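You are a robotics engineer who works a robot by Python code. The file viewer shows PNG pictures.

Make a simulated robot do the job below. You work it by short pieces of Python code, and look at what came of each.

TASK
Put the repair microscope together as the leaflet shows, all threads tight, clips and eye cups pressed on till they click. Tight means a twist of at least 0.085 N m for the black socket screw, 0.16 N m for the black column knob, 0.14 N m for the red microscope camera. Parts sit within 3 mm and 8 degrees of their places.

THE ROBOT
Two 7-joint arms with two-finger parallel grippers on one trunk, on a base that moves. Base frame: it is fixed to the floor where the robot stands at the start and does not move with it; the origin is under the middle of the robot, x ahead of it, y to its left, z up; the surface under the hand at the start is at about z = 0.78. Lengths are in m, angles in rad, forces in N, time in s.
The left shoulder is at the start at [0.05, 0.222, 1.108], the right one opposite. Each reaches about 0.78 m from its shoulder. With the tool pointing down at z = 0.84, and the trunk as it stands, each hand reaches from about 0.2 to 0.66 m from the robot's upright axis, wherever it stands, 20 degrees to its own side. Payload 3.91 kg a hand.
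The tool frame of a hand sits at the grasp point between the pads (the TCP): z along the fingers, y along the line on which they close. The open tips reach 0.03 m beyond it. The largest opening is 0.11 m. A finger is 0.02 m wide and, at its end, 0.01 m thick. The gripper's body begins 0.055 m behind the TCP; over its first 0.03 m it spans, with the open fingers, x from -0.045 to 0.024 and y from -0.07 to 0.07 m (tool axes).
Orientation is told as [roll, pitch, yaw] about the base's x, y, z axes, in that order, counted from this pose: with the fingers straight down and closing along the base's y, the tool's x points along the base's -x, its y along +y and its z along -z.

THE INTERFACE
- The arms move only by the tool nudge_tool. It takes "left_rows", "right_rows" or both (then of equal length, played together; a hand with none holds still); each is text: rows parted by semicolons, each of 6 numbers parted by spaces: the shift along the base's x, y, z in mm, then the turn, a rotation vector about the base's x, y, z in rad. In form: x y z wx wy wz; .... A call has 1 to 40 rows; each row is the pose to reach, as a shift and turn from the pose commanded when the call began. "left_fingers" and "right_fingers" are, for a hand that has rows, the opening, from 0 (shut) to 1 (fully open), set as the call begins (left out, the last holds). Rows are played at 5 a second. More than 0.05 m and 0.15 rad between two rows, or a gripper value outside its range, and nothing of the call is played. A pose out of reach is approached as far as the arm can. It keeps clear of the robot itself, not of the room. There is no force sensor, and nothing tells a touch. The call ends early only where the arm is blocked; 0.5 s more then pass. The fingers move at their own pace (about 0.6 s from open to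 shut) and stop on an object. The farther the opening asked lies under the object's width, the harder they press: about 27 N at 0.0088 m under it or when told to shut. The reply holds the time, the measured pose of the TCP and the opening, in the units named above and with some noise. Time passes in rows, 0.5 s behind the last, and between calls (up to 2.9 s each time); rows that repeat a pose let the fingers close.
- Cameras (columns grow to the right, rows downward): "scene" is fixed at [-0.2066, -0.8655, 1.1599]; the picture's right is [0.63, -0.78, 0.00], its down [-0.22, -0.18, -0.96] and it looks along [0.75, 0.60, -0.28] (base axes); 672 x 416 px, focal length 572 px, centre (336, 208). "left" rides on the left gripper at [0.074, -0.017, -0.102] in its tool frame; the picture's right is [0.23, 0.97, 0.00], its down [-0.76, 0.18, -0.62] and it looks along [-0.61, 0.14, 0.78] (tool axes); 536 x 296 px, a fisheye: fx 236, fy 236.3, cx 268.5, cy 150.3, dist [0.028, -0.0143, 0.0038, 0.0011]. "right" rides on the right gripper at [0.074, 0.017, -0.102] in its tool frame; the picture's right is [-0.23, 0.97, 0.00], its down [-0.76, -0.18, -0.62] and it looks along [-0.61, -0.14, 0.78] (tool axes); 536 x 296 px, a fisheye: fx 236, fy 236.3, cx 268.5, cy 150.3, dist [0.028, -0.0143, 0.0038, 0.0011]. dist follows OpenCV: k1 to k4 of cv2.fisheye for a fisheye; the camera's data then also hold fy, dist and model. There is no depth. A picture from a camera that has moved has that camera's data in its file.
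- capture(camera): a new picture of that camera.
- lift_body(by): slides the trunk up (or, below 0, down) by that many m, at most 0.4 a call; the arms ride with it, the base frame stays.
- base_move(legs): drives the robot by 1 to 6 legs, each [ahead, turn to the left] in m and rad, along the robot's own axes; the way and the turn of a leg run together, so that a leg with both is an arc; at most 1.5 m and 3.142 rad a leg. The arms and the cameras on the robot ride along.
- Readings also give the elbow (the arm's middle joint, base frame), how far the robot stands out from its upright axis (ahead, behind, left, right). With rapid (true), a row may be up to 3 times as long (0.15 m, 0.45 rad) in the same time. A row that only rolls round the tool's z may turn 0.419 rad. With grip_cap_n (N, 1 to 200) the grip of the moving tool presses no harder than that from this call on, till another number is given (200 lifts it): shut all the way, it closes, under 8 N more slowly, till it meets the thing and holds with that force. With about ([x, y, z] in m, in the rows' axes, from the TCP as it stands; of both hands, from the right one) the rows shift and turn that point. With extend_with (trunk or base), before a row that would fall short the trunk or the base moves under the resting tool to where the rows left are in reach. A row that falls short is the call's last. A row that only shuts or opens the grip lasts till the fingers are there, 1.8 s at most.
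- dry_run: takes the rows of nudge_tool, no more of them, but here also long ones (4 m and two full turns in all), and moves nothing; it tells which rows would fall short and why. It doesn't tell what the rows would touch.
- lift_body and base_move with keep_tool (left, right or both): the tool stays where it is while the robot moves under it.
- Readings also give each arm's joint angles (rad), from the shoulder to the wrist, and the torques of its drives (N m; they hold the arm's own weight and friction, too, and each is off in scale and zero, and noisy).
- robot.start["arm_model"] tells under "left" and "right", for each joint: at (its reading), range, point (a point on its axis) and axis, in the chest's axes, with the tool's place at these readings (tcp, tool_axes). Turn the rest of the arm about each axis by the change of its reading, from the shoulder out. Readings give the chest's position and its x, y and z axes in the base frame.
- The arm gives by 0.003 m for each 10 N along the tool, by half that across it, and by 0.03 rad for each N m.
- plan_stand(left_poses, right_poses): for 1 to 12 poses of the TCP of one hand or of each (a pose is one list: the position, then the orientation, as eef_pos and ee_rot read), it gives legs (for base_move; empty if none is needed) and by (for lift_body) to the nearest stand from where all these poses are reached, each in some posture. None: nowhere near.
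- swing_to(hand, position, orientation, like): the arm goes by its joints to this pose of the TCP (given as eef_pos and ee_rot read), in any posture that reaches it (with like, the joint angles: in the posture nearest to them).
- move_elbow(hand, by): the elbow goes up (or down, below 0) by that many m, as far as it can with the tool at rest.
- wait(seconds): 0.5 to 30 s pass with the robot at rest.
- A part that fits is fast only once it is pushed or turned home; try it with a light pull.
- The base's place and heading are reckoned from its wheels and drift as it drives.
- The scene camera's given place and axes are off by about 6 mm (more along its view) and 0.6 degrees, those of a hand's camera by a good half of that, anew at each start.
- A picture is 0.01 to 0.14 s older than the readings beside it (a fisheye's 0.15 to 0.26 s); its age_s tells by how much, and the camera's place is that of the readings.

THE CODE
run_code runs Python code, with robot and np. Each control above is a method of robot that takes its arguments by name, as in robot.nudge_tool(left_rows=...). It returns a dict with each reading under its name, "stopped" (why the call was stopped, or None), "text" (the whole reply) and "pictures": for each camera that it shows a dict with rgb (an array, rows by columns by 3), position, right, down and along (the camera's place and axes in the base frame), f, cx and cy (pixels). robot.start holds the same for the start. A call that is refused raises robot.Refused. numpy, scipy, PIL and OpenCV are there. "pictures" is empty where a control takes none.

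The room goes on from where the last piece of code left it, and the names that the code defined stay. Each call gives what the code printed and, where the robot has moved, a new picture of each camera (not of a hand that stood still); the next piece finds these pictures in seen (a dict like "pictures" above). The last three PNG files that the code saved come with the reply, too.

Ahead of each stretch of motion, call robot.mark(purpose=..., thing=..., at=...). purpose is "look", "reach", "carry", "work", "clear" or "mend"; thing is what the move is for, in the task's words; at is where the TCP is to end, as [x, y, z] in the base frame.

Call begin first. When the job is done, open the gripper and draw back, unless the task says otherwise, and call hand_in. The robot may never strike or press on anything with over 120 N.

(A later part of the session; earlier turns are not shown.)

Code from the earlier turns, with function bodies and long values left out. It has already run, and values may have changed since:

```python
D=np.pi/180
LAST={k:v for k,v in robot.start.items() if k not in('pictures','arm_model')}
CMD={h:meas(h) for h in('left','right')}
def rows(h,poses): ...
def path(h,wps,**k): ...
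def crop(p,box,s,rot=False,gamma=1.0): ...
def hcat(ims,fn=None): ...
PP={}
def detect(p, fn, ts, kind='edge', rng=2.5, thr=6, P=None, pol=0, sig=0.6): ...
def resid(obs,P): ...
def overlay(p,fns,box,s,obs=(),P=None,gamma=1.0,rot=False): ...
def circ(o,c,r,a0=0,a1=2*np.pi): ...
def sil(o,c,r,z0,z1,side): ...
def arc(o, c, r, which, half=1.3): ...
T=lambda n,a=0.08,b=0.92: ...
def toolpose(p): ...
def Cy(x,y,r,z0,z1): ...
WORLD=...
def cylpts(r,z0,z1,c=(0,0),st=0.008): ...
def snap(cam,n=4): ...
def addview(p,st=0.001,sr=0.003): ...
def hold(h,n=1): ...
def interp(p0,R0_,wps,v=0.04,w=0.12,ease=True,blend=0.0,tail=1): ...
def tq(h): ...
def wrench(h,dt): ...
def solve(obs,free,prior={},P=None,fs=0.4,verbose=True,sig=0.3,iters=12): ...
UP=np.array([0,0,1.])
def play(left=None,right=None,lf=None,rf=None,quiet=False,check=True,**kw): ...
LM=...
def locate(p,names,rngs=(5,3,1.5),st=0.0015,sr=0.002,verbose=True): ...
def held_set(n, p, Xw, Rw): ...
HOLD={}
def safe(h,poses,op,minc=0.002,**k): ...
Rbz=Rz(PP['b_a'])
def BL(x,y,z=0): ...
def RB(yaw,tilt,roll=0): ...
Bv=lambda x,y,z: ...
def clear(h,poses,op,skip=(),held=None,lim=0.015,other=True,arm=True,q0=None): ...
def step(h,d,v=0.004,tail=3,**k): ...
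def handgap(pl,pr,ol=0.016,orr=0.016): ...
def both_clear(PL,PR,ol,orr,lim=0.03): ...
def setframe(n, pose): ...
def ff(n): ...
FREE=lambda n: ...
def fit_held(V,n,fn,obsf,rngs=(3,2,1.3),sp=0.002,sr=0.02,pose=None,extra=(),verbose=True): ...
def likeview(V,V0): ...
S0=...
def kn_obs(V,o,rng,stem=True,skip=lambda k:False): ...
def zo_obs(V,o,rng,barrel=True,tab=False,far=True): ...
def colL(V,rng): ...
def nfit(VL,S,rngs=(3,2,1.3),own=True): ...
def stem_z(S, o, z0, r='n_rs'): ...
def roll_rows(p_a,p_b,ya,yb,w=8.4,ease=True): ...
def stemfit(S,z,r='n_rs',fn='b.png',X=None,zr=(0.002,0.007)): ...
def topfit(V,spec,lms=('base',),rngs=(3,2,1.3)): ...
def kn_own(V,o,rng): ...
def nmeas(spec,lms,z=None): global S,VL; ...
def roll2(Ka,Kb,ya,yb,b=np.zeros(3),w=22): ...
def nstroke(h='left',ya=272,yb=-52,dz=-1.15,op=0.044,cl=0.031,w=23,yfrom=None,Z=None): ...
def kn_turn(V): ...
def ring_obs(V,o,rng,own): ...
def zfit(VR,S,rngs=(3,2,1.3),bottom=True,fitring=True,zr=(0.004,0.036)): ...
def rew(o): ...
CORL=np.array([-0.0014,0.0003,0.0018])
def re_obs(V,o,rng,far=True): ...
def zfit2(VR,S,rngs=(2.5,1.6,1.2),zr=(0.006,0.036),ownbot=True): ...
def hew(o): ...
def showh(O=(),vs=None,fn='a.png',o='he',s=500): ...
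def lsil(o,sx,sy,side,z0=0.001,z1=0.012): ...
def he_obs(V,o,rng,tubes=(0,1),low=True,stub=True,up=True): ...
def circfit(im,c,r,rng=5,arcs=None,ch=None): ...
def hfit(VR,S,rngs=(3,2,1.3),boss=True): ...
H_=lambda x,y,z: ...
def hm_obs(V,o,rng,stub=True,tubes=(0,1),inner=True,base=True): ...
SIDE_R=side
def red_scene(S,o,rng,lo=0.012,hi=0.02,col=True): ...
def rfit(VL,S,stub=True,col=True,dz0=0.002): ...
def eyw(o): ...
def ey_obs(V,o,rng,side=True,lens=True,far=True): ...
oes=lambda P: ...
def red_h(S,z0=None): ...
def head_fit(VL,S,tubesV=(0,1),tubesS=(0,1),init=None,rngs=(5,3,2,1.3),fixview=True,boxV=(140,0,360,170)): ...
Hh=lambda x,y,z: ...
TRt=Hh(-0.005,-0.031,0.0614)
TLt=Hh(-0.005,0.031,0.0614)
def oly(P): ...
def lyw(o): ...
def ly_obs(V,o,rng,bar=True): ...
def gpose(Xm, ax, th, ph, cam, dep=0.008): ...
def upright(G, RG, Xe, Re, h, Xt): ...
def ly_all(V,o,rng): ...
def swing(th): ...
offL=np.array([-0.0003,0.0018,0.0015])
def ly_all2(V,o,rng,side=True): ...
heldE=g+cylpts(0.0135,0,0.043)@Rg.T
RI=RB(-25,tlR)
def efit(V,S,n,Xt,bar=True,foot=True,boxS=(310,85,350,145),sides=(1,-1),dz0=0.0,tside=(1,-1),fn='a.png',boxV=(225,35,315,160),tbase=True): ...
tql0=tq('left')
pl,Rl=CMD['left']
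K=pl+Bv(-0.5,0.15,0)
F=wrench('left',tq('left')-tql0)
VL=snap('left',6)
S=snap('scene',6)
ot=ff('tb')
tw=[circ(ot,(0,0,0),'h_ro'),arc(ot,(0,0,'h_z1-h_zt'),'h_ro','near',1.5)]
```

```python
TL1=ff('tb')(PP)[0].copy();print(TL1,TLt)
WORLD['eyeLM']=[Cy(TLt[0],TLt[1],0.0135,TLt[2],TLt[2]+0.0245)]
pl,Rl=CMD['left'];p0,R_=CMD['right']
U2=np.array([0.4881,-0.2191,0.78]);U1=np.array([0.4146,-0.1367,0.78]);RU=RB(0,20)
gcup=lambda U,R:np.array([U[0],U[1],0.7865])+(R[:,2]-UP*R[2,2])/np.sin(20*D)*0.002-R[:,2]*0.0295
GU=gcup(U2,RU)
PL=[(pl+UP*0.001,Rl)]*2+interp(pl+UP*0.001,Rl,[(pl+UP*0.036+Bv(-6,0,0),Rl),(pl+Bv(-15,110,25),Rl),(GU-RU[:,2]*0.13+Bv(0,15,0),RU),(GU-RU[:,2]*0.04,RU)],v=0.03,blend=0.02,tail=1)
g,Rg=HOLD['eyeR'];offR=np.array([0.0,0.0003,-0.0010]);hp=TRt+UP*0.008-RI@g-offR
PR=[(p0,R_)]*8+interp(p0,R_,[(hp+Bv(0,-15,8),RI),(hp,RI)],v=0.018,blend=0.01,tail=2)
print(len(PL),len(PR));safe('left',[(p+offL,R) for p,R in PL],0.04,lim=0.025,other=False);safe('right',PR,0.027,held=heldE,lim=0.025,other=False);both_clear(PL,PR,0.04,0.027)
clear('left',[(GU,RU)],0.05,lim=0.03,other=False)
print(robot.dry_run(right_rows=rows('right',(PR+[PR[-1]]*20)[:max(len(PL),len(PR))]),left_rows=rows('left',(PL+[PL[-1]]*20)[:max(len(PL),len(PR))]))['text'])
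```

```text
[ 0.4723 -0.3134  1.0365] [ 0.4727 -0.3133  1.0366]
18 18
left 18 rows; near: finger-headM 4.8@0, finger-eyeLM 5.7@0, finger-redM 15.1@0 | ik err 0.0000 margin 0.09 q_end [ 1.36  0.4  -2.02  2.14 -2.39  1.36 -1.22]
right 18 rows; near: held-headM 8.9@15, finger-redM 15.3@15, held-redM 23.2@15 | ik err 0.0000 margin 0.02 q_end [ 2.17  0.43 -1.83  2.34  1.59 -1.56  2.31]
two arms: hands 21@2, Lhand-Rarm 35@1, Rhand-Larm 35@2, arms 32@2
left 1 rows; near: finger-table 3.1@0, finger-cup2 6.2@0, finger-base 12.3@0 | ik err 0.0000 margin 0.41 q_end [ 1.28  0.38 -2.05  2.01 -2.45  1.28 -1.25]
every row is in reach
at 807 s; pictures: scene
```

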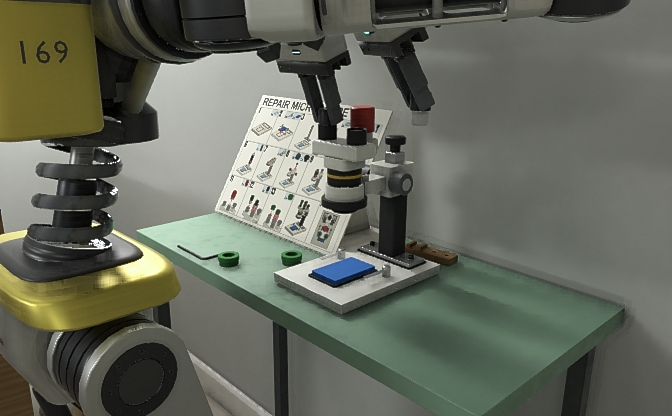

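```python
robot.mark(purpose='carry',thing='eyepiece',at=list(map(float,hp)))
play(left=PL,right=PR,lf=0.05/0.11,check=False)
VR2=snap('right',6);VL=snap('left',6);S=snap('scene',6);likeview(S,S0);VLu1=VL
dd,t_,R_=efit(VR2,S,'eyeR',TRt,boxS=(338,88,378,148),tside=(1,-1))
hcat([crop(VL,(215,30,325,140),7,gamma=0.8),crop(S,(260,215,320,280),11)],'b.png')
```

```text
left pos [ 0.4654 -0.2144  0.8536] rpy(deg) [  0.2 -20.1  -8.2] open 0.0496 err mm [-1.2  1.5  1.8] deg [ 0.21 -0.08  0.34] q [ 1.29  0.42 -1.96  2.14 -2.41  1.41 -1.26]
right pos [ 0.4543 -0.3687  1.0935] rpy(deg) [  0.2 -29.5 -33.3] open 0.0266 err mm [-0.7 -0.1 -1.9] deg [ 0.11 -0.11  0.19] q [ 1.98  0.47 -1.66  2.34  1.52 -1.74  2.31]
v404 right exact [ 0.455  -0.3695  1.0947] rpy [ -0.05 -29.49 -33.27] err mm [-0.04 -0.9  -0.66] deg [-0.04  0.01  0.17] open 0.0266
v405 left exact [ 0.467  -0.2132  0.8535] rpy [  0.31 -20.1   -8.29] err mm [0.41 2.65 1.65] deg [ 0.27 -0.14  0.27] open 0.0496
eyeR in tool mm [14.52  0.21 48.16]
n 124 mad px 0.12 v404_tx=1.0(1.1) v404_ty=-1.4(0.9) v404_tz=-1.5(0.3) tb_x=464.6(1.1) tb_y=-374.9(0.8) tb_z=1036.6(0.2) b_l=-0.2(0.1) b_s=-0.3(0.1) b_e=0.8(0.1)
eye-tube [ 1.08 -1.99  7.39] (own alone [ 1.85 -2.41  6.33] ) axis [-0.06  0.42] in tool [14.37  0.13 48.32]
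[0.04, 0.04, -0.14, 0.08, -0.21, -0.02, -0.03, 0.02, 0.03, -0.01, 0.02, -0.05, 0.11, -0.06]
at 811 s; pictures: scene, right, left, a.png, b.png
```

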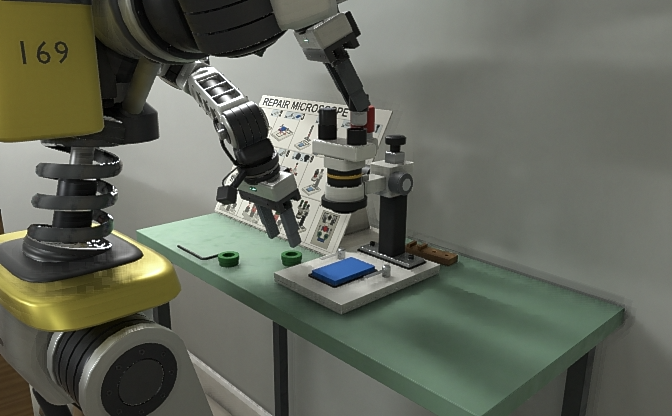

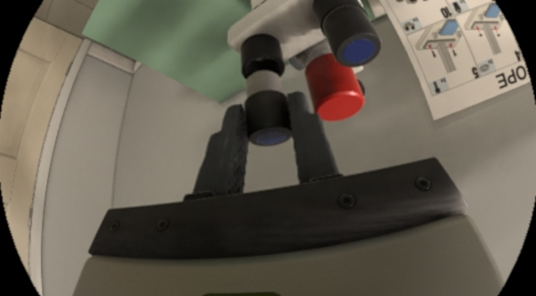

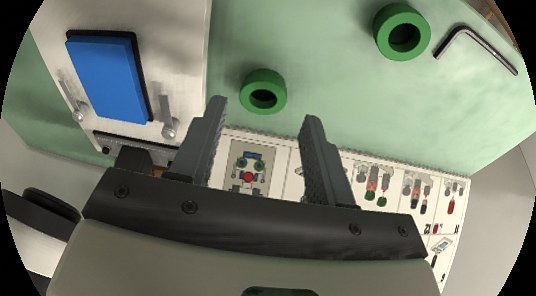

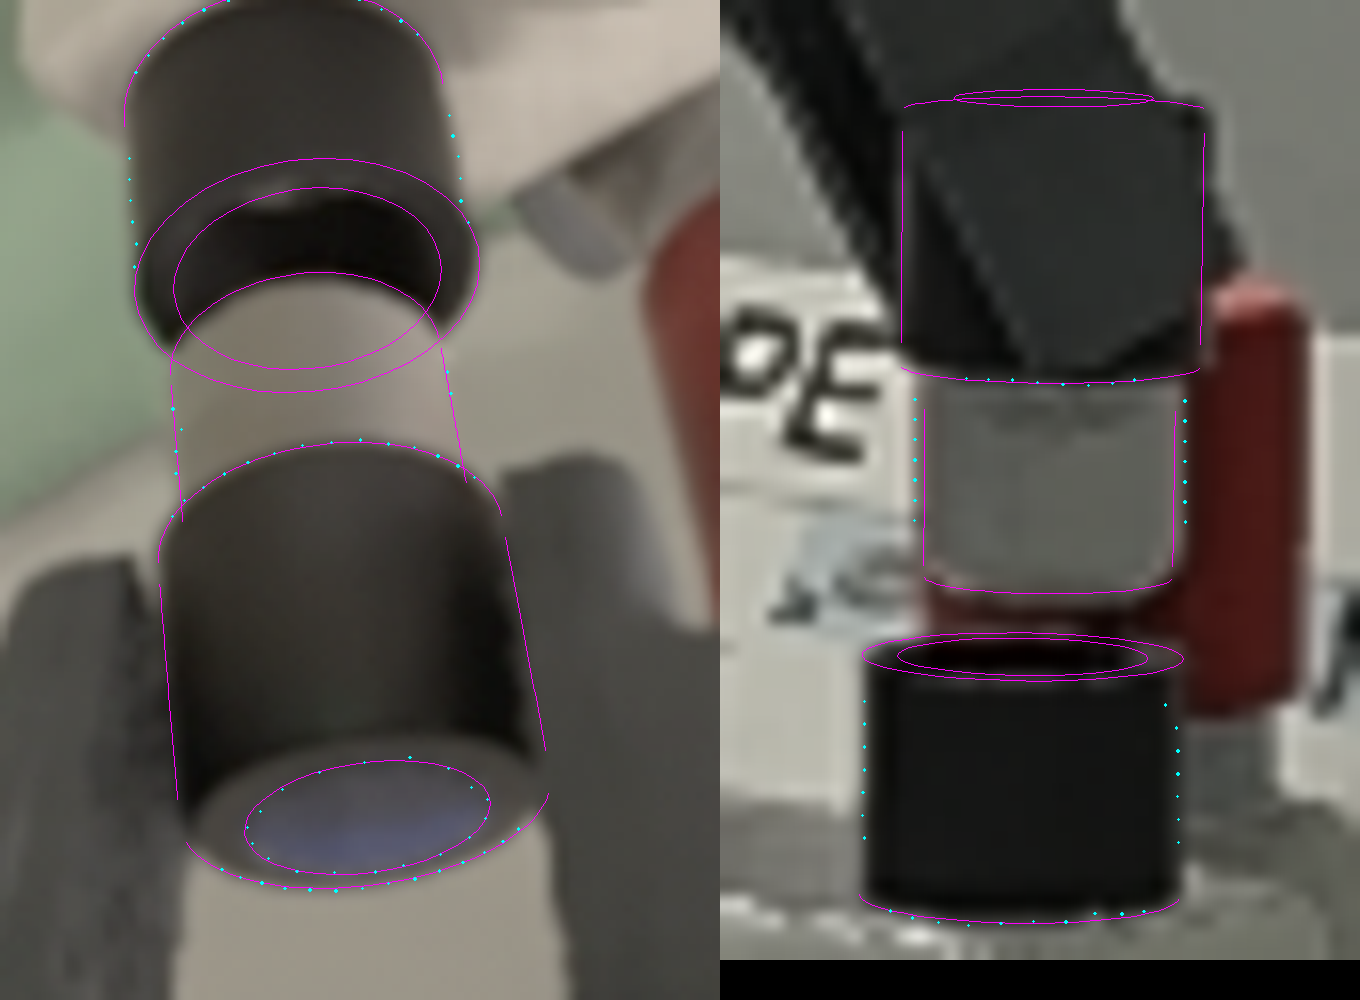

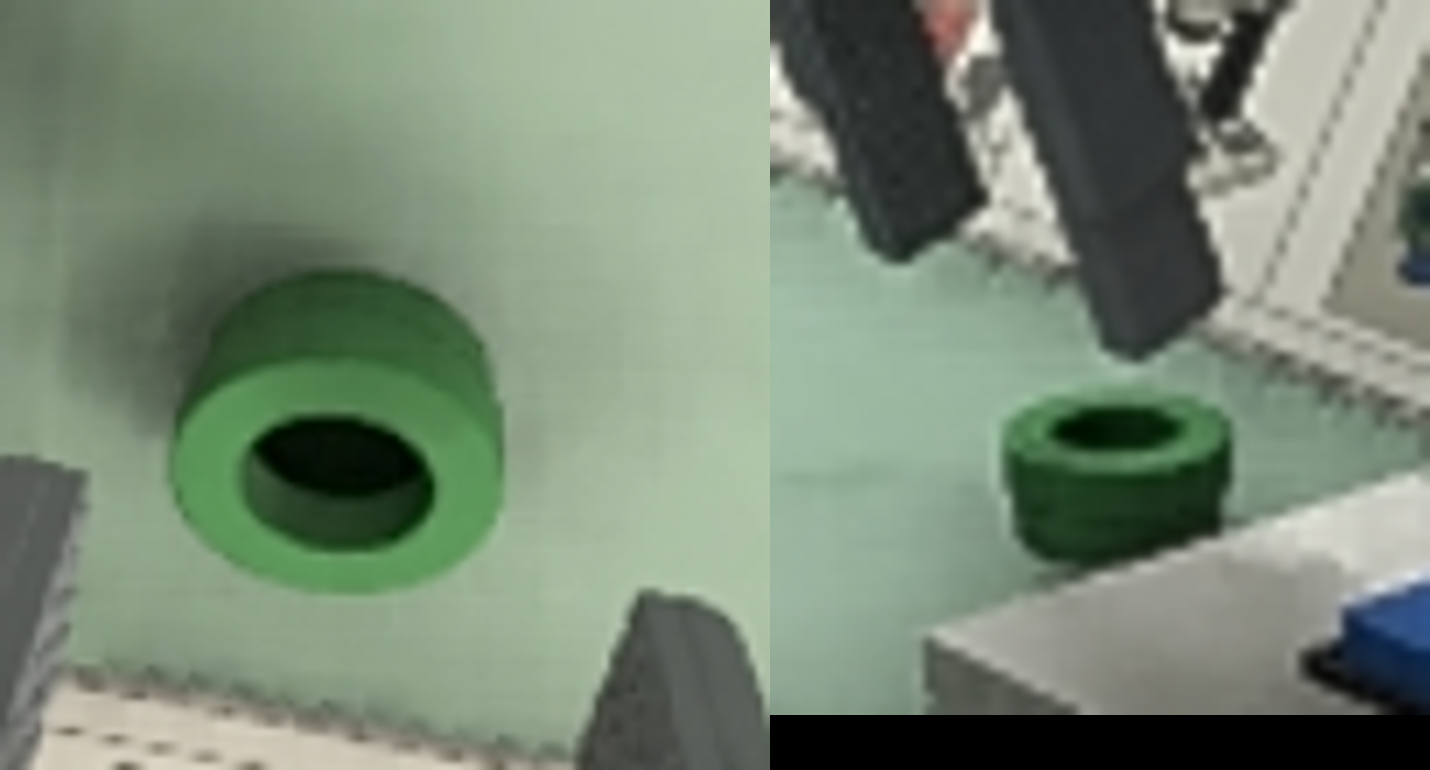

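```python
ddR=dd.copy()
PP.update(c_ro=0.0186,c_rs=0.0172,c_ri=0.0108,c_h=0.017,c_z1=0.009)
def cuw(o): return dict(top=[circ(o,(0,0,'c_h'),'c_ro'),circ(o,(0,0,'c_h'),'c_ri')],bot=[arc(o,(0,0,0),'c_rs','near',1.5)],mid=[arc(o,(0,0,'c_z1'),'c_ro','near',1.5),arc(o,(0,0,'c_z1'),'c_ri','far',1.2)],side=[sil(o,(0,0,0),'c_ro','c_z1','c_h',s) for s in(1,-1)]+[sil(o,(0,0,0),'c_rs',0,'c_z1',s) for s in(1,-1)])
def cu_obs(V,o,rng,bot=True,far=1.4):
    O=[detect(V,arc(o,(0,0,'c_h'),'c_ro','far',far),T(14),'edge',rng,3),detect(V,arc(o,(0,0,'c_h'),'c_ro','near',1.1),T(12),'edge',rng,2),detect(V,circ(o,(0,0,'c_h'),'c_ri'),T(20,0.02,0.98),'edge',rng,3)]
    if bot:O+=[detect(V,arc(o,(0,0,0),'c_rs','near',1.0),T(12),'edge',rng,3)]
    return O
VL=VLu1;OL=locate(VL,['base','mat','cup1'])
setframe('uf',(U2,Rbz));ou=ff('uf')
pr={'uf_x':(U2[0],0.003),'uf_y':(U2[1],0.003),'uf_z':(0.78,0.0004),'c_ro':(0.0186,0.0003),'c_rs':(0.0172,0.0005),'c_ri':(0.0108,0.0004),'c_h':(0.017,0.0007),'c_z1':(0.009,0.002)}
for rng in(4,2,1.3):
    O=cu_obs(VL,ou,rng)+[detect(VL,arc(ou,(0,0,'c_z1'),'c_ri','far',0.8),T(10),'edge',rng,2)];OS=[detect(S,f,T(4),'edge',1.3,3) for f in cuw(ou)['side']];solve(O+OS,list(pr),pr,verbose=rng<1.5)
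print([round(float(np.median(r)),2) if len(r) else None for r in resid(O+OS,PP)])
held_set('cup',VL,*ou(PP));t,R=toolpose(VL);print(ou(PP)[0],t+R@(HOLD['cup'][0]+CORL),(HOLD['cup'][0]+CORL)*1000)
hcat([overlay(VL,sum(cuw(ou).values(),[]),(230,55,300,125),11,O,gamma=0.8),overlay(S,sum(cuw(ou).values(),[]),(272,240,312,275),20,OS)],'a.png')
```

```text
n 93 mad px 0.15 v405_tx=-0.7(0.1) v405_rx=0.4(0.7) v405_ty=-1.5(0.2) v405_ry=-2.2(0.8) v405_tz=-0.9(0.1) v405_rz=-2.2(0.5)
n 84 mad px 0.18 uf_x=488.2(0.2) uf_y=-219.2(0.1) uf_z=779.8(0.3) c_ro=18.5(0.1) c_rs=17.0(0.2) c_ri=10.9(0.1) c_h=17.1(0.2) c_z1=8.4(0.3)
[0.0, 0.02, 0.01, 0.01, 0.05, -0.0, 0.08, -0.07, 0.07]
[ 0.4882 -0.2192  0.7798] [ 0.4905 -0.2174  0.7792] [ 3.1166 -1.107  77.9327]
at 811 s; pictures: a.png
```

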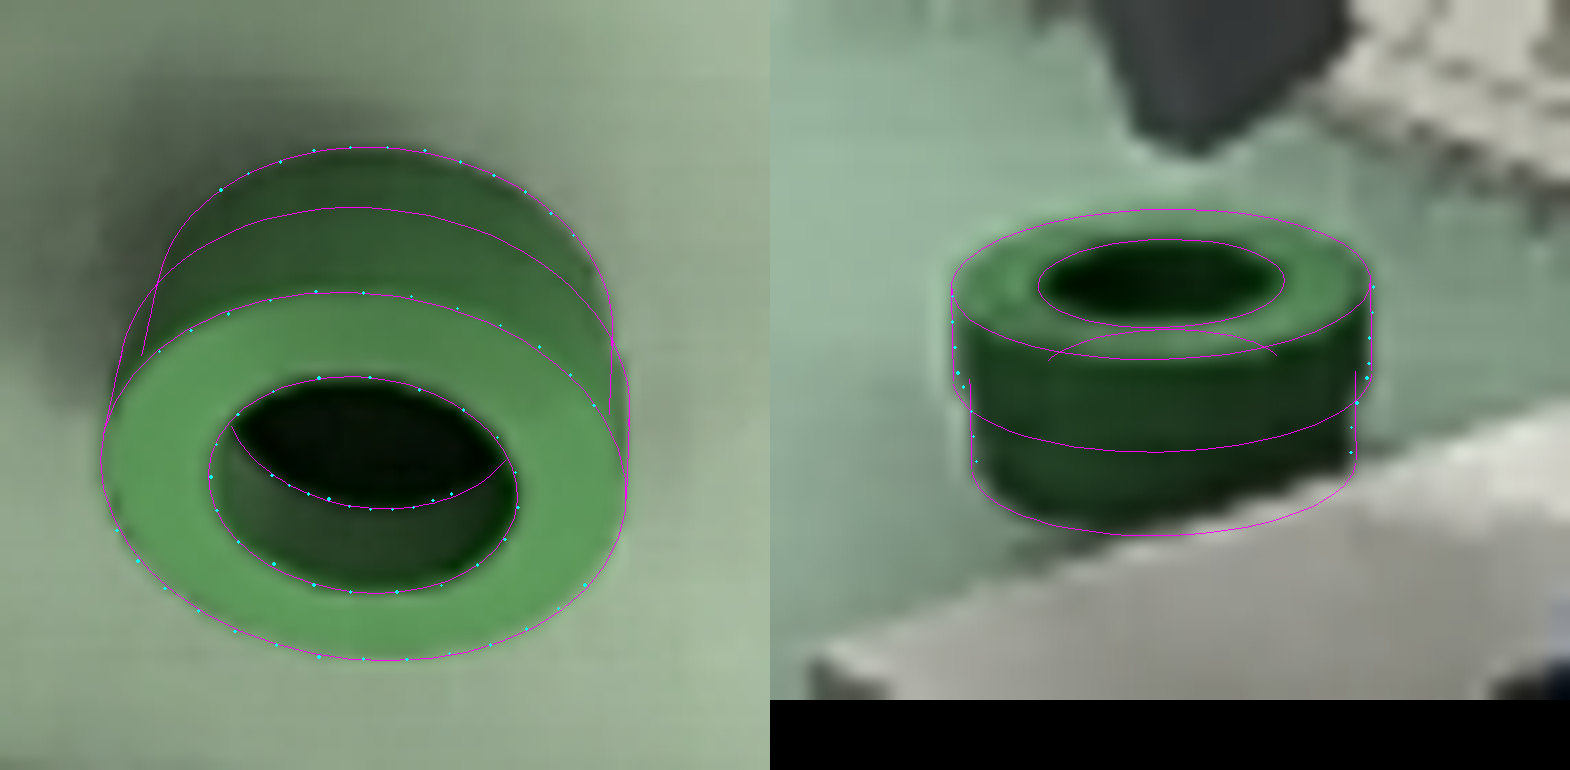

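```python
pl,Rl=CMD['left'];t,R=toolpose(VLu1);g,Rg=HOLD['cup'];gm=g+CORL+Rg@np.array([0,0,0.0127]);GU=pl+R@(gm-np.array([0,0,0.0232]))
PL=path('left',[(GU,Rl)],v=0.011,tail=2)
p0,R_=CMD['right'];K=p0+Bv(-ddR[0],-ddR[1],0)
PR=path('right',[(K-UP*0.002,R_),(K-UP*0.0052,R_)],v=0.002,tail=2)
clear('left',[(p+(t-pl),R) for p,R in PL],0.05,lim=0.02,other=False)
play(left=PL,right=PR)
VR2=snap('right',6);VL=snap('left',6);S=snap('scene',6);likeview(S,S0);VLu2=VL
dd,t_,R_=efit(VR2,S,'eyeR',TRt,boxS=(338,88,378,148),tside=(1,-1),boxV=(225,30,315,155))
O=fit_held(VL,'cup','uf',lambda V,o,r:cu_obs(V,o,r),rngs=(5,3,2,1.3),sp=0.003,sr=0.002,pose=(U2+UP*0.002,Rbz));g,Rg=HOLD['cup'];print('ring mid',(g+CORL+Rg@np.array([0,0,0.0127]))*1000)
hcat([overlay(VL,sum(cuw(ou).values(),[]),(205,65,325,165),7,O,gamma=0.8)],'b.png')
```

```text
left 8 rows; near: finger-table 2.5@5, finger-cup2 4.2@3, finger-base 14.2@5 | ik err 0.0000 margin 0.38 q_end [ 1.22  0.41 -1.98  2.01 -2.48  1.32 -1.32]
left pos [ 0.4809 -0.2162  0.813 ] rpy(deg) [  0.2 -20.1  -8.2] open 0.0496 err mm [-1.3  2.8  1. ] deg [ 0.21 -0.08  0.34] q [ 1.23  0.4  -2.    2.   -2.48  1.31 -1.3 ]
right pos [ 0.4539 -0.367   1.0912] rpy(deg) [  0.2 -29.5 -33.3] open 0.0266 err mm [-0.3 -0.5  1. ] deg [ 0.11 -0.11  0.19] q [ 1.97  0.45 -1.67  2.34  1.51 -1.74  2.32]
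v407 right exact [ 0.4536 -0.3668  1.0894] rpy [ -0.04 -29.55 -33.34] err mm [-0.61 -0.26 -0.84] deg [-0.07 -0.05  0.09] open 0.0266
v408 left exact [ 0.4824 -0.217   0.8127] rpy [  0.18 -20.12  -8.13] err mm [0.19 2.   0.64] deg [ 0.15 -0.14  0.39] open 0.0496
eyeR in tool mm [14.45  0.08 48.19]
n 124 mad px 0.15 v407_tx=1.3(1.1) v407_ty=-1.8(0.9) v407_tz=0.4(0.4) tb_x=464.4(1.1) tb_y=-375.1(0.8) tb_z=1036.8(0.2) b_l=-0.2(0.1) b_s=-0.3(0.1) b_e=0.3(0.1)
eye-tube [0.01 0.24 3.65] (own alone [-0.4   0.52  3.84] ) axis [-0.18  0.55] in tool [14.2   0.02 48.5 ]
[0.11, -0.0, -0.15, -0.23, -0.07, -0.07, 0.05, -0.01, 0.13, -0.07, -0.02, -0.18, 0.11, 0.05]
n 58 mad px 0.22 uf_x=488.8(0.2) uf_y=-217.8(0.1) uf_z=780.1(0.2) uf_u=-1.1(1.9) uf_v=1.7(1.8) uf_w=0.0(2.0)
cup in tool mm [ 5.16 -0.05 32.8 ]
ring mid [-0.6239  0.305  22.6815]
at 813 s; pictures: scene, right, left, a.png, b.png
```

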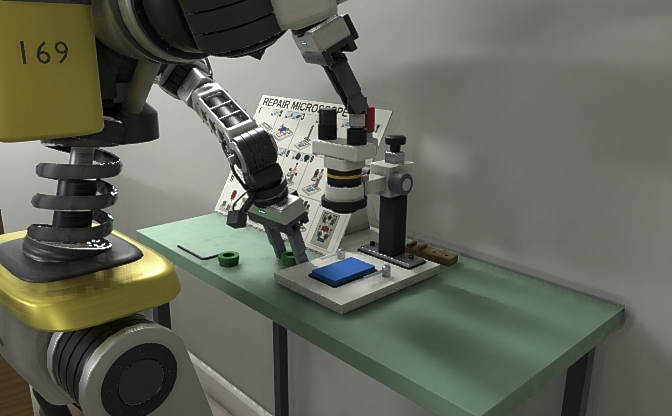

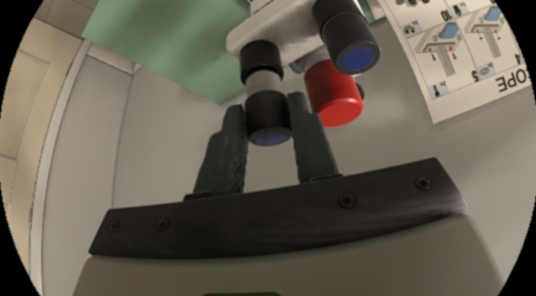

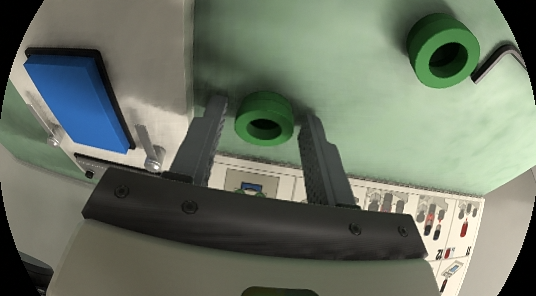

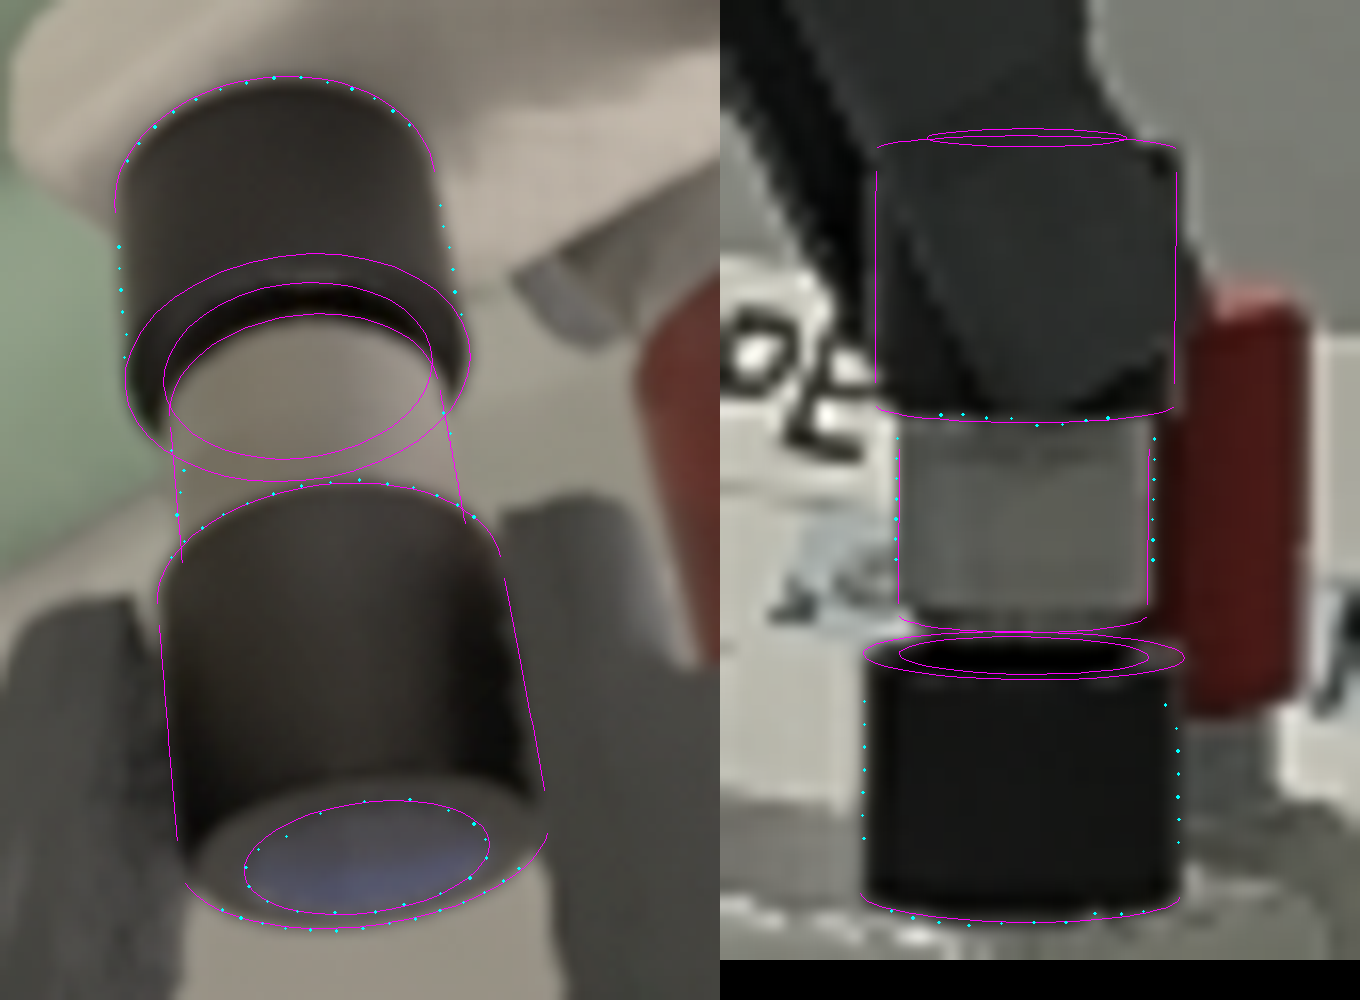

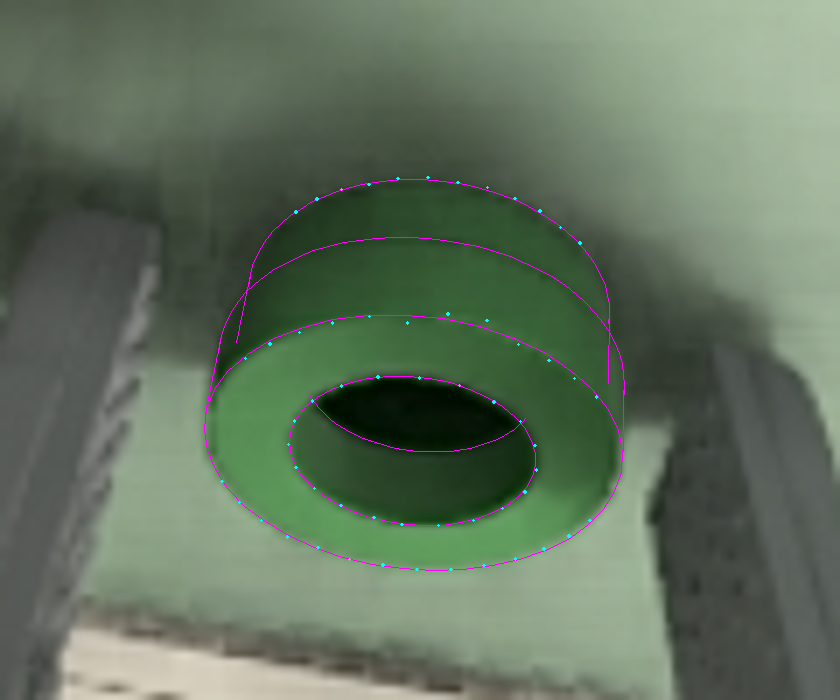

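```python
tqr0=tq('right');p0,R_=CMD['right'];K=p0+Bv(0,-0.2,0)
play(right=interp(K,R_,[(K-UP*0.010,R_)],v=0.0028,tail=1))
F=wrench('right',tq('right')-tqr0);print(F)
if F[2]<3:
    p0,R_=CMD['right'];play(right=path('right',[(p0-UP*0.0145,R_)],v=0.004,tail=2),left=hold('left'),lf=0.0,grip_cap_n=200);print(wrench('right',tq('right')-tqr0))
VR2=snap('right',6);VL=snap('left',6);S=snap('scene',6);likeview(S,S0);VLu3=VL
ot=ff('tb');tw=[circ(ot,(0,0,0),'h_ro'),arc(ot,(0,0,'h_z1-h_zt'),'h_ro','near',1.5)]
O=fit_held(VL,'cup','uf',lambda V,o,r:cu_obs(V,o,r,far=1.1),rngs=(3,2,1.3),sp=0.003,sr=0.002,pose=ou(PP));g,Rg=HOLD['cup'];print('ring mid',(g+CORL+Rg@np.array([0,0,0.0127]))*1000)
hcat([crop(VR2,(225,45,315,165),7,gamma=0.6),overlay(S,tw,(338,88,378,148),14,gamma=0.6),overlay(VL,sum(cuw(ou).values(),[]),(215,65,315,165),6,O,gamma=0.8)],'a.png')
```

```text
right pos [ 0.4534 -0.3668  1.0804] rpy(deg) [  0.2 -29.5 -33.3] open 0.0266 err mm [-0.8 -0.1  0.2] deg [ 0.11 -0.11  0.19] q [ 1.95  0.45 -1.69  2.35  1.48 -1.73  2.34]
[ 0.6 -0.3 -0.2]
left pos [ 0.4808 -0.216   0.8133] rpy(deg) [  0.3 -20.1  -8.2] open 0.0351 err mm [-1.4  3.   1.3] deg [ 0.26 -0.09  0.36] q [ 1.23  0.4  -2.    2.   -2.48  1.31 -1.3 ]
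right pos [ 0.453  -0.365   1.0693] rpy(deg) [  0.3 -30.1 -33.5] open 0.0266 err mm [-1.2  1.7  3.6] deg [-0.13 -0.64  0.08] q [ 1.92  0.44 -1.72  2.36  1.43 -1.72  2.37]
[ 1.1 -1.7  6.7]
v410 right exact [ 0.4534 -0.3661  1.0677] rpy [  0.27 -30.05 -33.55] err mm [-0.84  0.61  1.99] deg [-0.13 -0.61  0.04] open 0.0266
v411 left exact [ 0.4821 -0.2168  0.8129] rpy [  0.24 -20.17  -8.12] err mm [-0.04  2.22  0.84] deg [ 0.2  -0.2   0.42] open 0.0351
n 57 mad px 0.27 uf_x=488.9(0.3) uf_y=-217.8(0.1) uf_z=781.3(0.2) uf_u=-0.7(1.9) uf_v=2.0(1.8) uf_w=0.0(2.0)
cup in tool mm [ 4.48 -0.21 31.95]
ring mid [-1.3433  0.1636 21.8448]
at 816 s; pictures: scene, right, left, a.png
```

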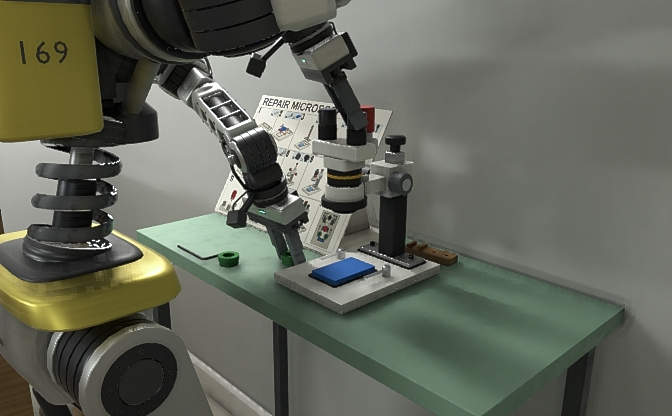

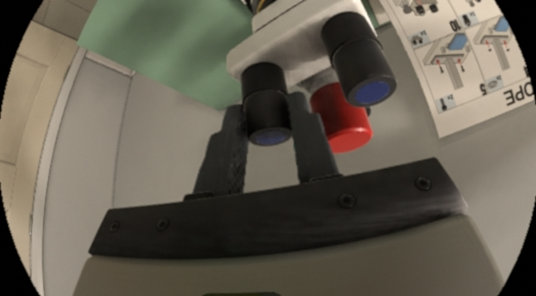

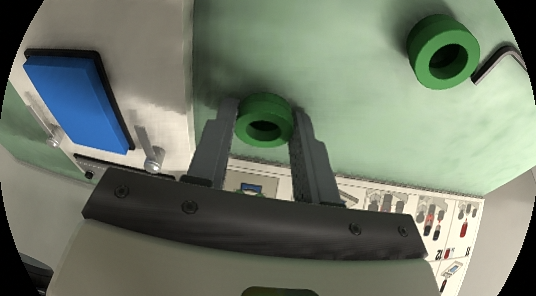

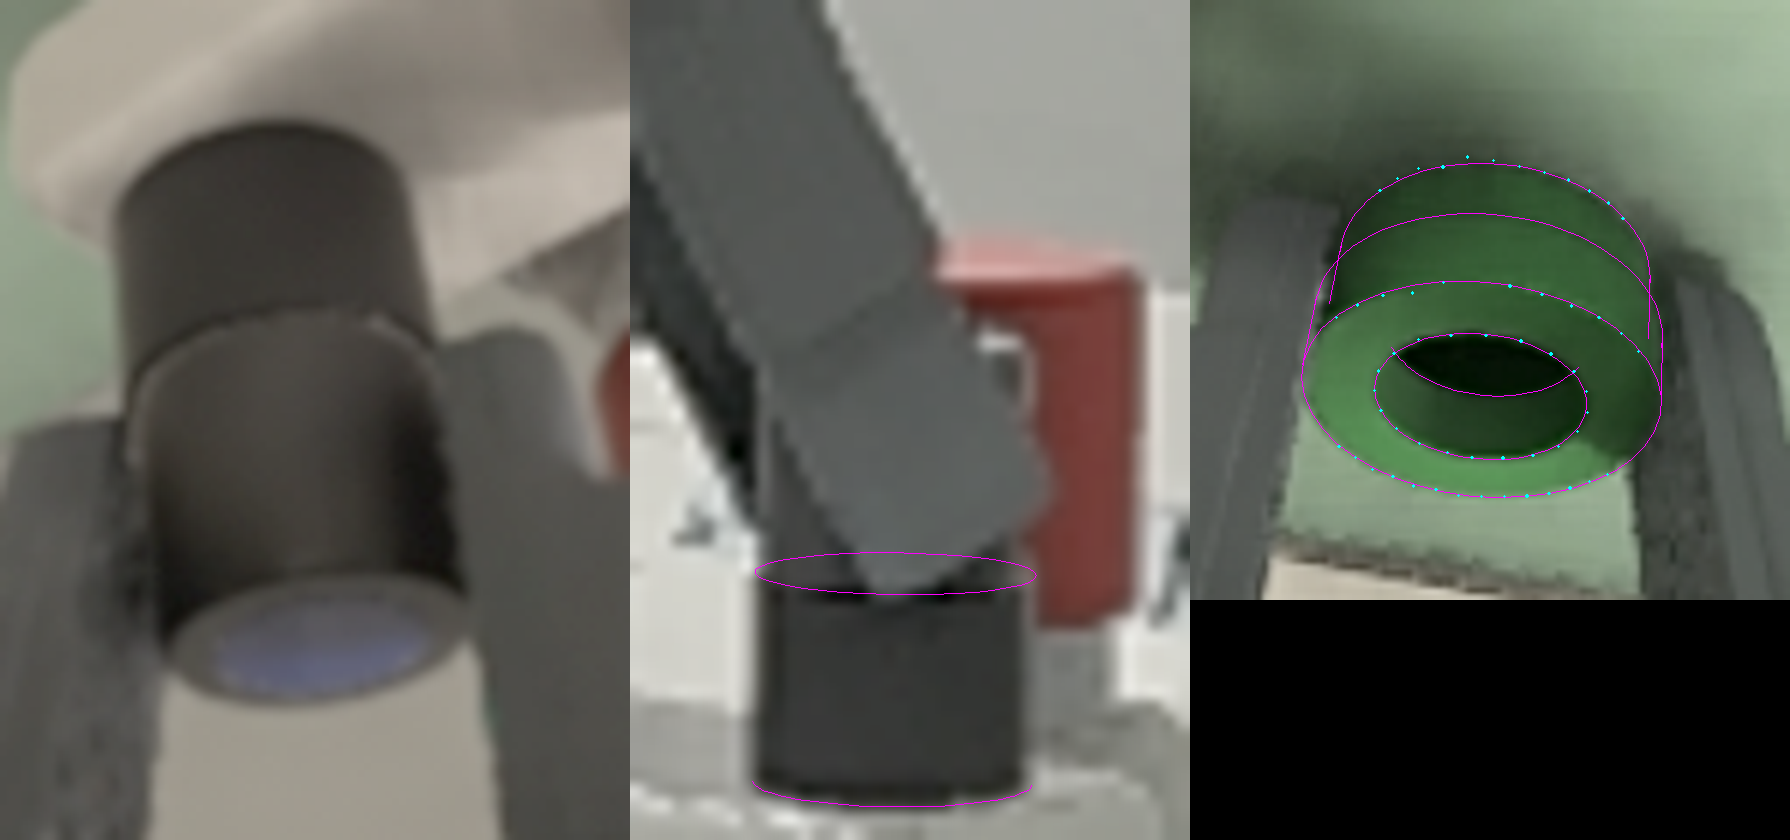

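```python
WORLD['eyeRM']=[Cy(TRt[0],TRt[1],0.0135,TRt[2],TRt[2]+0.0245)];WORLD.pop('cup2',None);LM.pop('cup2',None)
p0,R_=CMD['right'];pl,Rl=CMD['left'];g,Rg=HOLD['cup'];gC=g+CORL;heldC=gC+cylpts(0.0185,0,0.017)@Rg.T
WR=BL(-0.085,-0.235,0.31);RWR=RB(0,10)
PR=[(p0+UP*0.002,R_)]*2+interp(p0+UP*0.002,R_,[(p0+UP*0.04+Bv(-8,3,0),R_),(p0+Bv(10,-90,45),RB(-12,20)),(WR,RWR)],v=0.03,blend=0.02,tail=0)
ETR=TRt+UP*0.024;ETL=TLt+UP*0.024
hc=ETR+UP*0.008-RU@gC-offL
P1=[(pl+UP*0.003,Rl),(pl+UP*0.007,Rl),(pl+UP*0.013,Rl),(pl+UP*0.022,Rl),(pl+UP*0.035+Bv(0,2,0),Rl)]
P2=interp(*P1[-1],[(np.array([0.465,-0.205,1.0]),Rl),(np.array([0.465,-0.235,1.118]),Rl),(hc+Bv(0,25,14),RU),(hc,RU)],v=0.028,blend=0.025,tail=2)
print(len(PR),len(P1),len(P2));safe('right',PR,0.04,lim=0.025,other=False);safe('left',[(p+offL,R) for p,R in P1+P2],0.036,held=heldC,lim=0.025,other=False,skip=(('held','table'),));both_clear(P1+P2,PR,0.036,0.04)
n=len(P1+P2);print(robot.dry_run(right_rows=rows('right',(PR+[PR[-1]]*30)[:n]),left_rows=rows('left',P1+P2))['text'])
```

```text
13 5 19
right 13 rows; near: finger-headM 5.4@0, finger-redM 5.6@0, finger-eyeRM 5.7@0, finger-eyeLM 7.2@0 | ik err 0.0000 margin 0.10 q_end [ 1.92  1.33 -1.6   2.14  1.68 -1.67  0.85]
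left 24 rows; near: finger-table 5.4@0, held-eyeRM 8.9@21, finger-eyeRM 11.0@21, held-redM 17.0@19, finger-eyeLM 18.5@19, finger-base 20.3@0, finger-redM 20.5@21, held-eyeLM 21.2@18 | ik err 0.0000 margin 0.17 q_end [ 2.08 -0.09 -1.69  1.77 -1.44  1.4  -1.33]
two arms: hands 86@21, Lhand-Rarm 128@21, Rhand-Larm 86@1, arms 127@23
every row is in reach
at 816 s; pictures: scene
```

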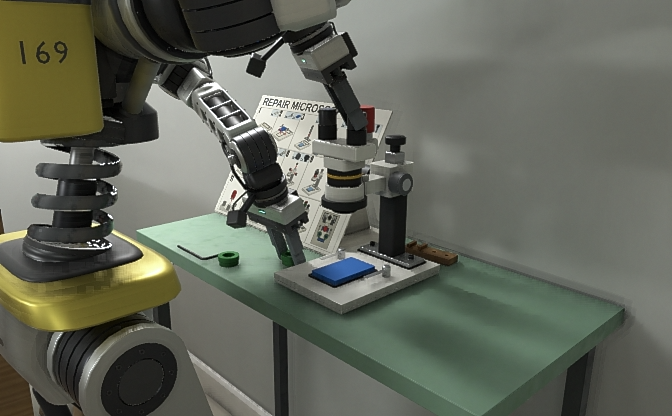

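```python
top=p0+UP*0.04+Bv(-8,3,0)
PR1=[(p0+UP*0.002,R_)]*2+[(p0+UP*0.002+(top-p0-UP*0.002)*a,R_) for a in(0.25,0.65,1.0)]
PR2=interp(top,R_,[(p0+Bv(10,-90,47),RB(-12,20)),(WR,RWR)],v=0.03,blend=0.02,tail=0)
safe('right',PR1+PR2,0.037,lim=0.015,other=False)
robot.mark(purpose='carry',thing='eye cup',at=list(map(float,hc)))
play(right=PR1,left=P1,rf=0.037/0.11,check=False)
if LAST['left_opening']>0.032:play(right=PR2,left=P2,check=False)
VL=snap('left',6);S=snap('scene',6);likeview(S,S0)
hcat([crop(VL,(200,20,380,180),5,gamma=0.8),crop(S,(300,70,400,170),8)],'a.png')
```

```text
right 15 rows; near: finger-headM 4.1@0, finger-eyeRM 4.2@0, finger-redM 6.6@0, finger-eyeLM 8.7@0 | ik err 0.0000 margin 0.10 q_end [ 1.92  1.33 -1.6   2.14  1.68 -1.67  0.85]
left pos [ 0.4816 -0.2147  0.8484] rpy(deg) [  0.3 -20.1  -8.2] open 0.0351 err mm [-0.9  2.3  1.4] deg [ 0.26 -0.09  0.36] q [ 1.3   0.43 -1.95  2.09 -2.4   1.37 -1.31]
right pos [ 0.446  -0.3646  1.1066] rpy(deg) [ -0.1 -29.3 -33.3] open 0.0365 err mm [-0.7 -2.   0.9] deg [0.02 0.22 0.05] q [ 2.03  0.44 -1.65  2.34  1.59 -1.73  2.32]
left pos [ 0.4564 -0.3728  1.1033] rpy(deg) [  0.2 -20.1  -8.2] open 0.0346 err mm [-0.3  2.6  3.4] deg [ 0.21 -0.08  0.34] q [ 1.8  -0.09 -1.47  1.78 -1.67  1.69 -1.32]
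right pos [ 0.4689 -0.5839  1.1093] rpy(deg) [ -0.2 -10.2  -8.3] open 0.0365 err mm [-0.  -1.2  1.8] deg [-0.25 -0.16  0.11] q [ 1.91  1.32 -1.58  2.14  1.68 -1.68  0.86]
v413 left exact [ 0.4562 -0.3739  1.1033] rpy [  0.33 -20.14  -8.31] err mm [-0.49  1.57  3.45] deg [ 0.28 -0.18  0.25] open 0.0346
at 821 s; pictures: scene, right, left, a.png
```

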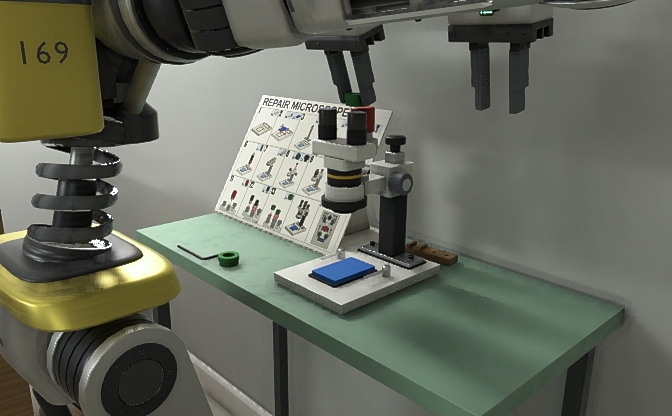

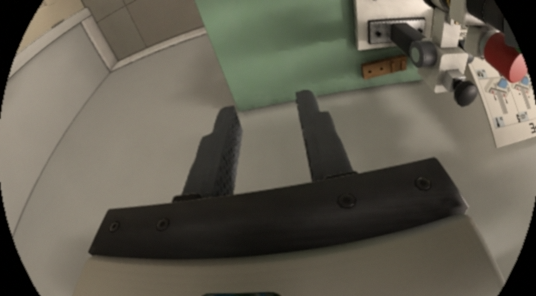

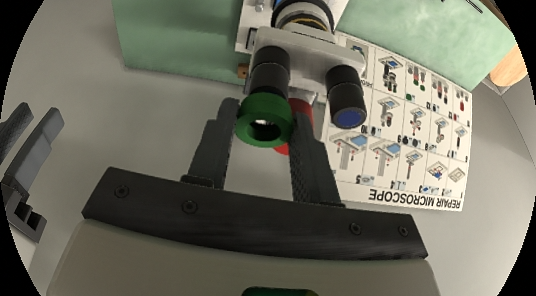

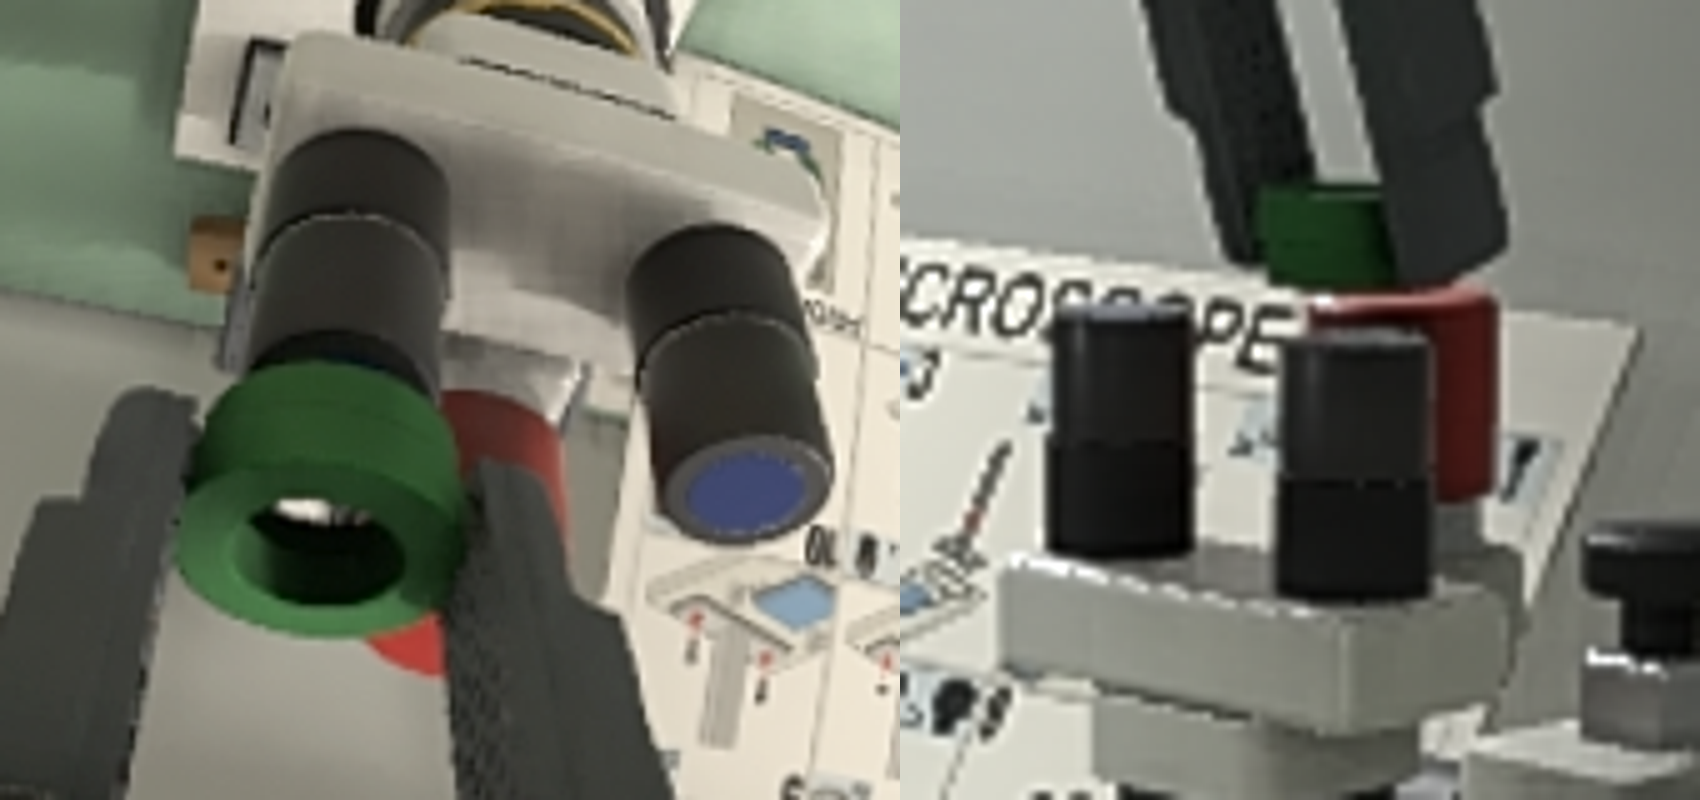

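```python
def cfit(V,S,Xt,boxS,boxV=(215,35,315,160),dz0=0.,tside=(1,-1),eside=(1,-1),cside=(-1,),ez=(0.003,0.019),etop=True,fn='a.png',sr=0.03,tbase=True):
    # Xt: tube top centre
    h=V['cam'];t,R=toolpose(V);c=R@CORL
    for a,v in zip('xyz',c):PP[V['name']+'_t'+a]=float(v);PP[V['name']+'_r'+a]=0.
    pv={k:(PP[k],v[1]) for k,v in addview(V,0.003,0.002).items()}
    setframe('tb',(Xt,Rbz));ot=ff('tb');oc=ff('uf');hz='h_z1-h_zt';pt={'tb_x':(Xt[0],0.002),'tb_y':(Xt[1],0.002),'tb_z':(Xt[2],0.0005)};PP.update(eo_x=0.,eo_y=0.)
    oy=lambda P:(ot(P)[0]+Rbz@np.array([P['eo_x'],P['eo_y'],0]),Rbz)
    tV=lambda r:[detect(V,arc(ot,(0,0,hz),'h_ro+b_l','near',1.25),T(14),'edge',r,4)]+[detect(V,sil(ot,(0,0,0),'h_ro+b_l',-0.018,-0.002,s),T(6),'edge',r,4) for s in(1,-1)]+[detect(V,sil(oy,(0,0,0),'y_r+b_l',0.004,ez[1]*0.9,s),T(6),'edge',r,4) for s in(1,-1)]
    tS=lambda r:[detect(S,arc(ot,(0,0,hz),'h_ro+b_s','near',1.1),T(10),'edge',r,5)]+[detect(S,sil(ot,(0,0,0),'h_ro+b_s',-0.018,-0.003,s),T(7),'edge',r,5) for s in tside]+[detect(S,sil(oy,(0,0,0),'y_r+b_s',*ez,s),T(7),'edge',r,5) for s in eside]
    for r in(2,1.3):OT=tS(r);solve(OT,list(pt),pt,verbose=False,fs=1)
    for r in(6,4,2,1.3):O1=tV(r);solve(O1,list(pv),{**pv,V['name']+'_tz':(pv[V['name']+'_tz'][0],0.0007)},verbose=False)
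    O=fit_held(V,'cup','uf',lambda V,o,r:cu_obs(V,o,r,far=1.1),rngs=(4,3,2,1.3),sp=0.001,sr=sr,verbose=False);O1=tV(1.3);PP['uf_z']+=dz0
    own=(oc(PP)[0]-oy(PP)[0])@Rbz*1000-[0,0,24]
    lft=SIDE_R*-1
    cS=lambda r:[detect(S,arc(oc,(0,0,0),'c_rs','near',1.3),T(8,0.15,0.5),'edge',r,4),detect(S,arc(oc,(0,0,'c_h'),'c_ro','far',0.5),T(6,0.3,0.7),'edge',r,4),detect(S,sil(oc,(0,0,0),'c_rs',0.001,0.005,lft),T(3),'edge',r,3),detect(S,sil(oc,(0,0,0),'c_ro',0.010,0.016,lft),T(4),'edge',r,2,pol=np.array([-0.4,0.8,-0.4])*CPOL)]
    pr={**pv,**pt,**{k:(PP[k],0.004 if k[-1] in'xyz' else 0.02) for k in FREE('uf')},'b_l':(0.0,0.0002),'b_s':(0,0.0003),'eo_x':(0,0.0003),'eo_y':(0,0.0003)}
    for r in(2,1.5,1.2):
        OS=cS(r);solve(O+O1+OT+OS,list(pr),pr,verbose=('b_',V['name']+'_t','tb','eo') if r<1.3 else False,fs=0.6)
    t_,R_=oc(PP);held_set('cup',V,t_,R_);dd=(t_-oy(PP)[0])@Rbz*1000-[0,0,24];print('cup-eye top',np.round(dd,2),'(own alone',np.round(own,2),') axis',np.round(R_[:,2]@Rbz/D,2)[:2],'in tool',np.round(HOLD['cup'][0]*1000,2))
    print([round(float(np.median(r)),2) if len(r) else None for r in resid(O+O1+OT+OS,PP)])
    tw=[circ(ot,(0,0,0),'h_ro'),arc(ot,(0,0,hz),'h_ro','near',1.5),circ(oy,(0,0,0.024),'y_r')]+[sil(oy,(0,0,0),'y_r',0,0.024,s) for s in(1,-1)];ew=sum(cuw(oc).values(),[])
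    hcat([overlay(V,tw+ew,boxV,8,O+O1,gamma=0.7),overlay(S,tw+ew,boxS,16,OT+OS,gamma=0.7)],fn);return dd,t_,R_
CPOL=1
dd,t_,R_=cfit(VL,S,TRt,(336,85,380,147))
```

```text
cup in tool mm [ 4.2  -0.17 32.49]
n 147 mad px 0.19 v413_tx=1.7(1.1) v413_ty=0.1(0.9) v413_tz=-1.0(0.4) tb_x=464.8(1.1) tb_y=-374.3(0.8) tb_z=1036.5(0.3) b_l=0.1(0.1) b_s=-0.2(0.1) eo_x=-0.1(0.2) eo_y=0.2(0.1)
cup-eye top [ 0.42 -0.69  9.76] (own alone [ 1.31 -0.42  8.61] ) axis [0.53 0.3 ] in tool [ 4.16 -0.2  32.56]
[0.08, -0.1, 0.05, 0.0, -0.04, 0.22, -0.09, -0.09, 0.17, 0.01, 0.01, 0.12, 1.3, -0.16, -0.07, -0.07, 0.25, None]
at 821 s; pictures: a.png
```

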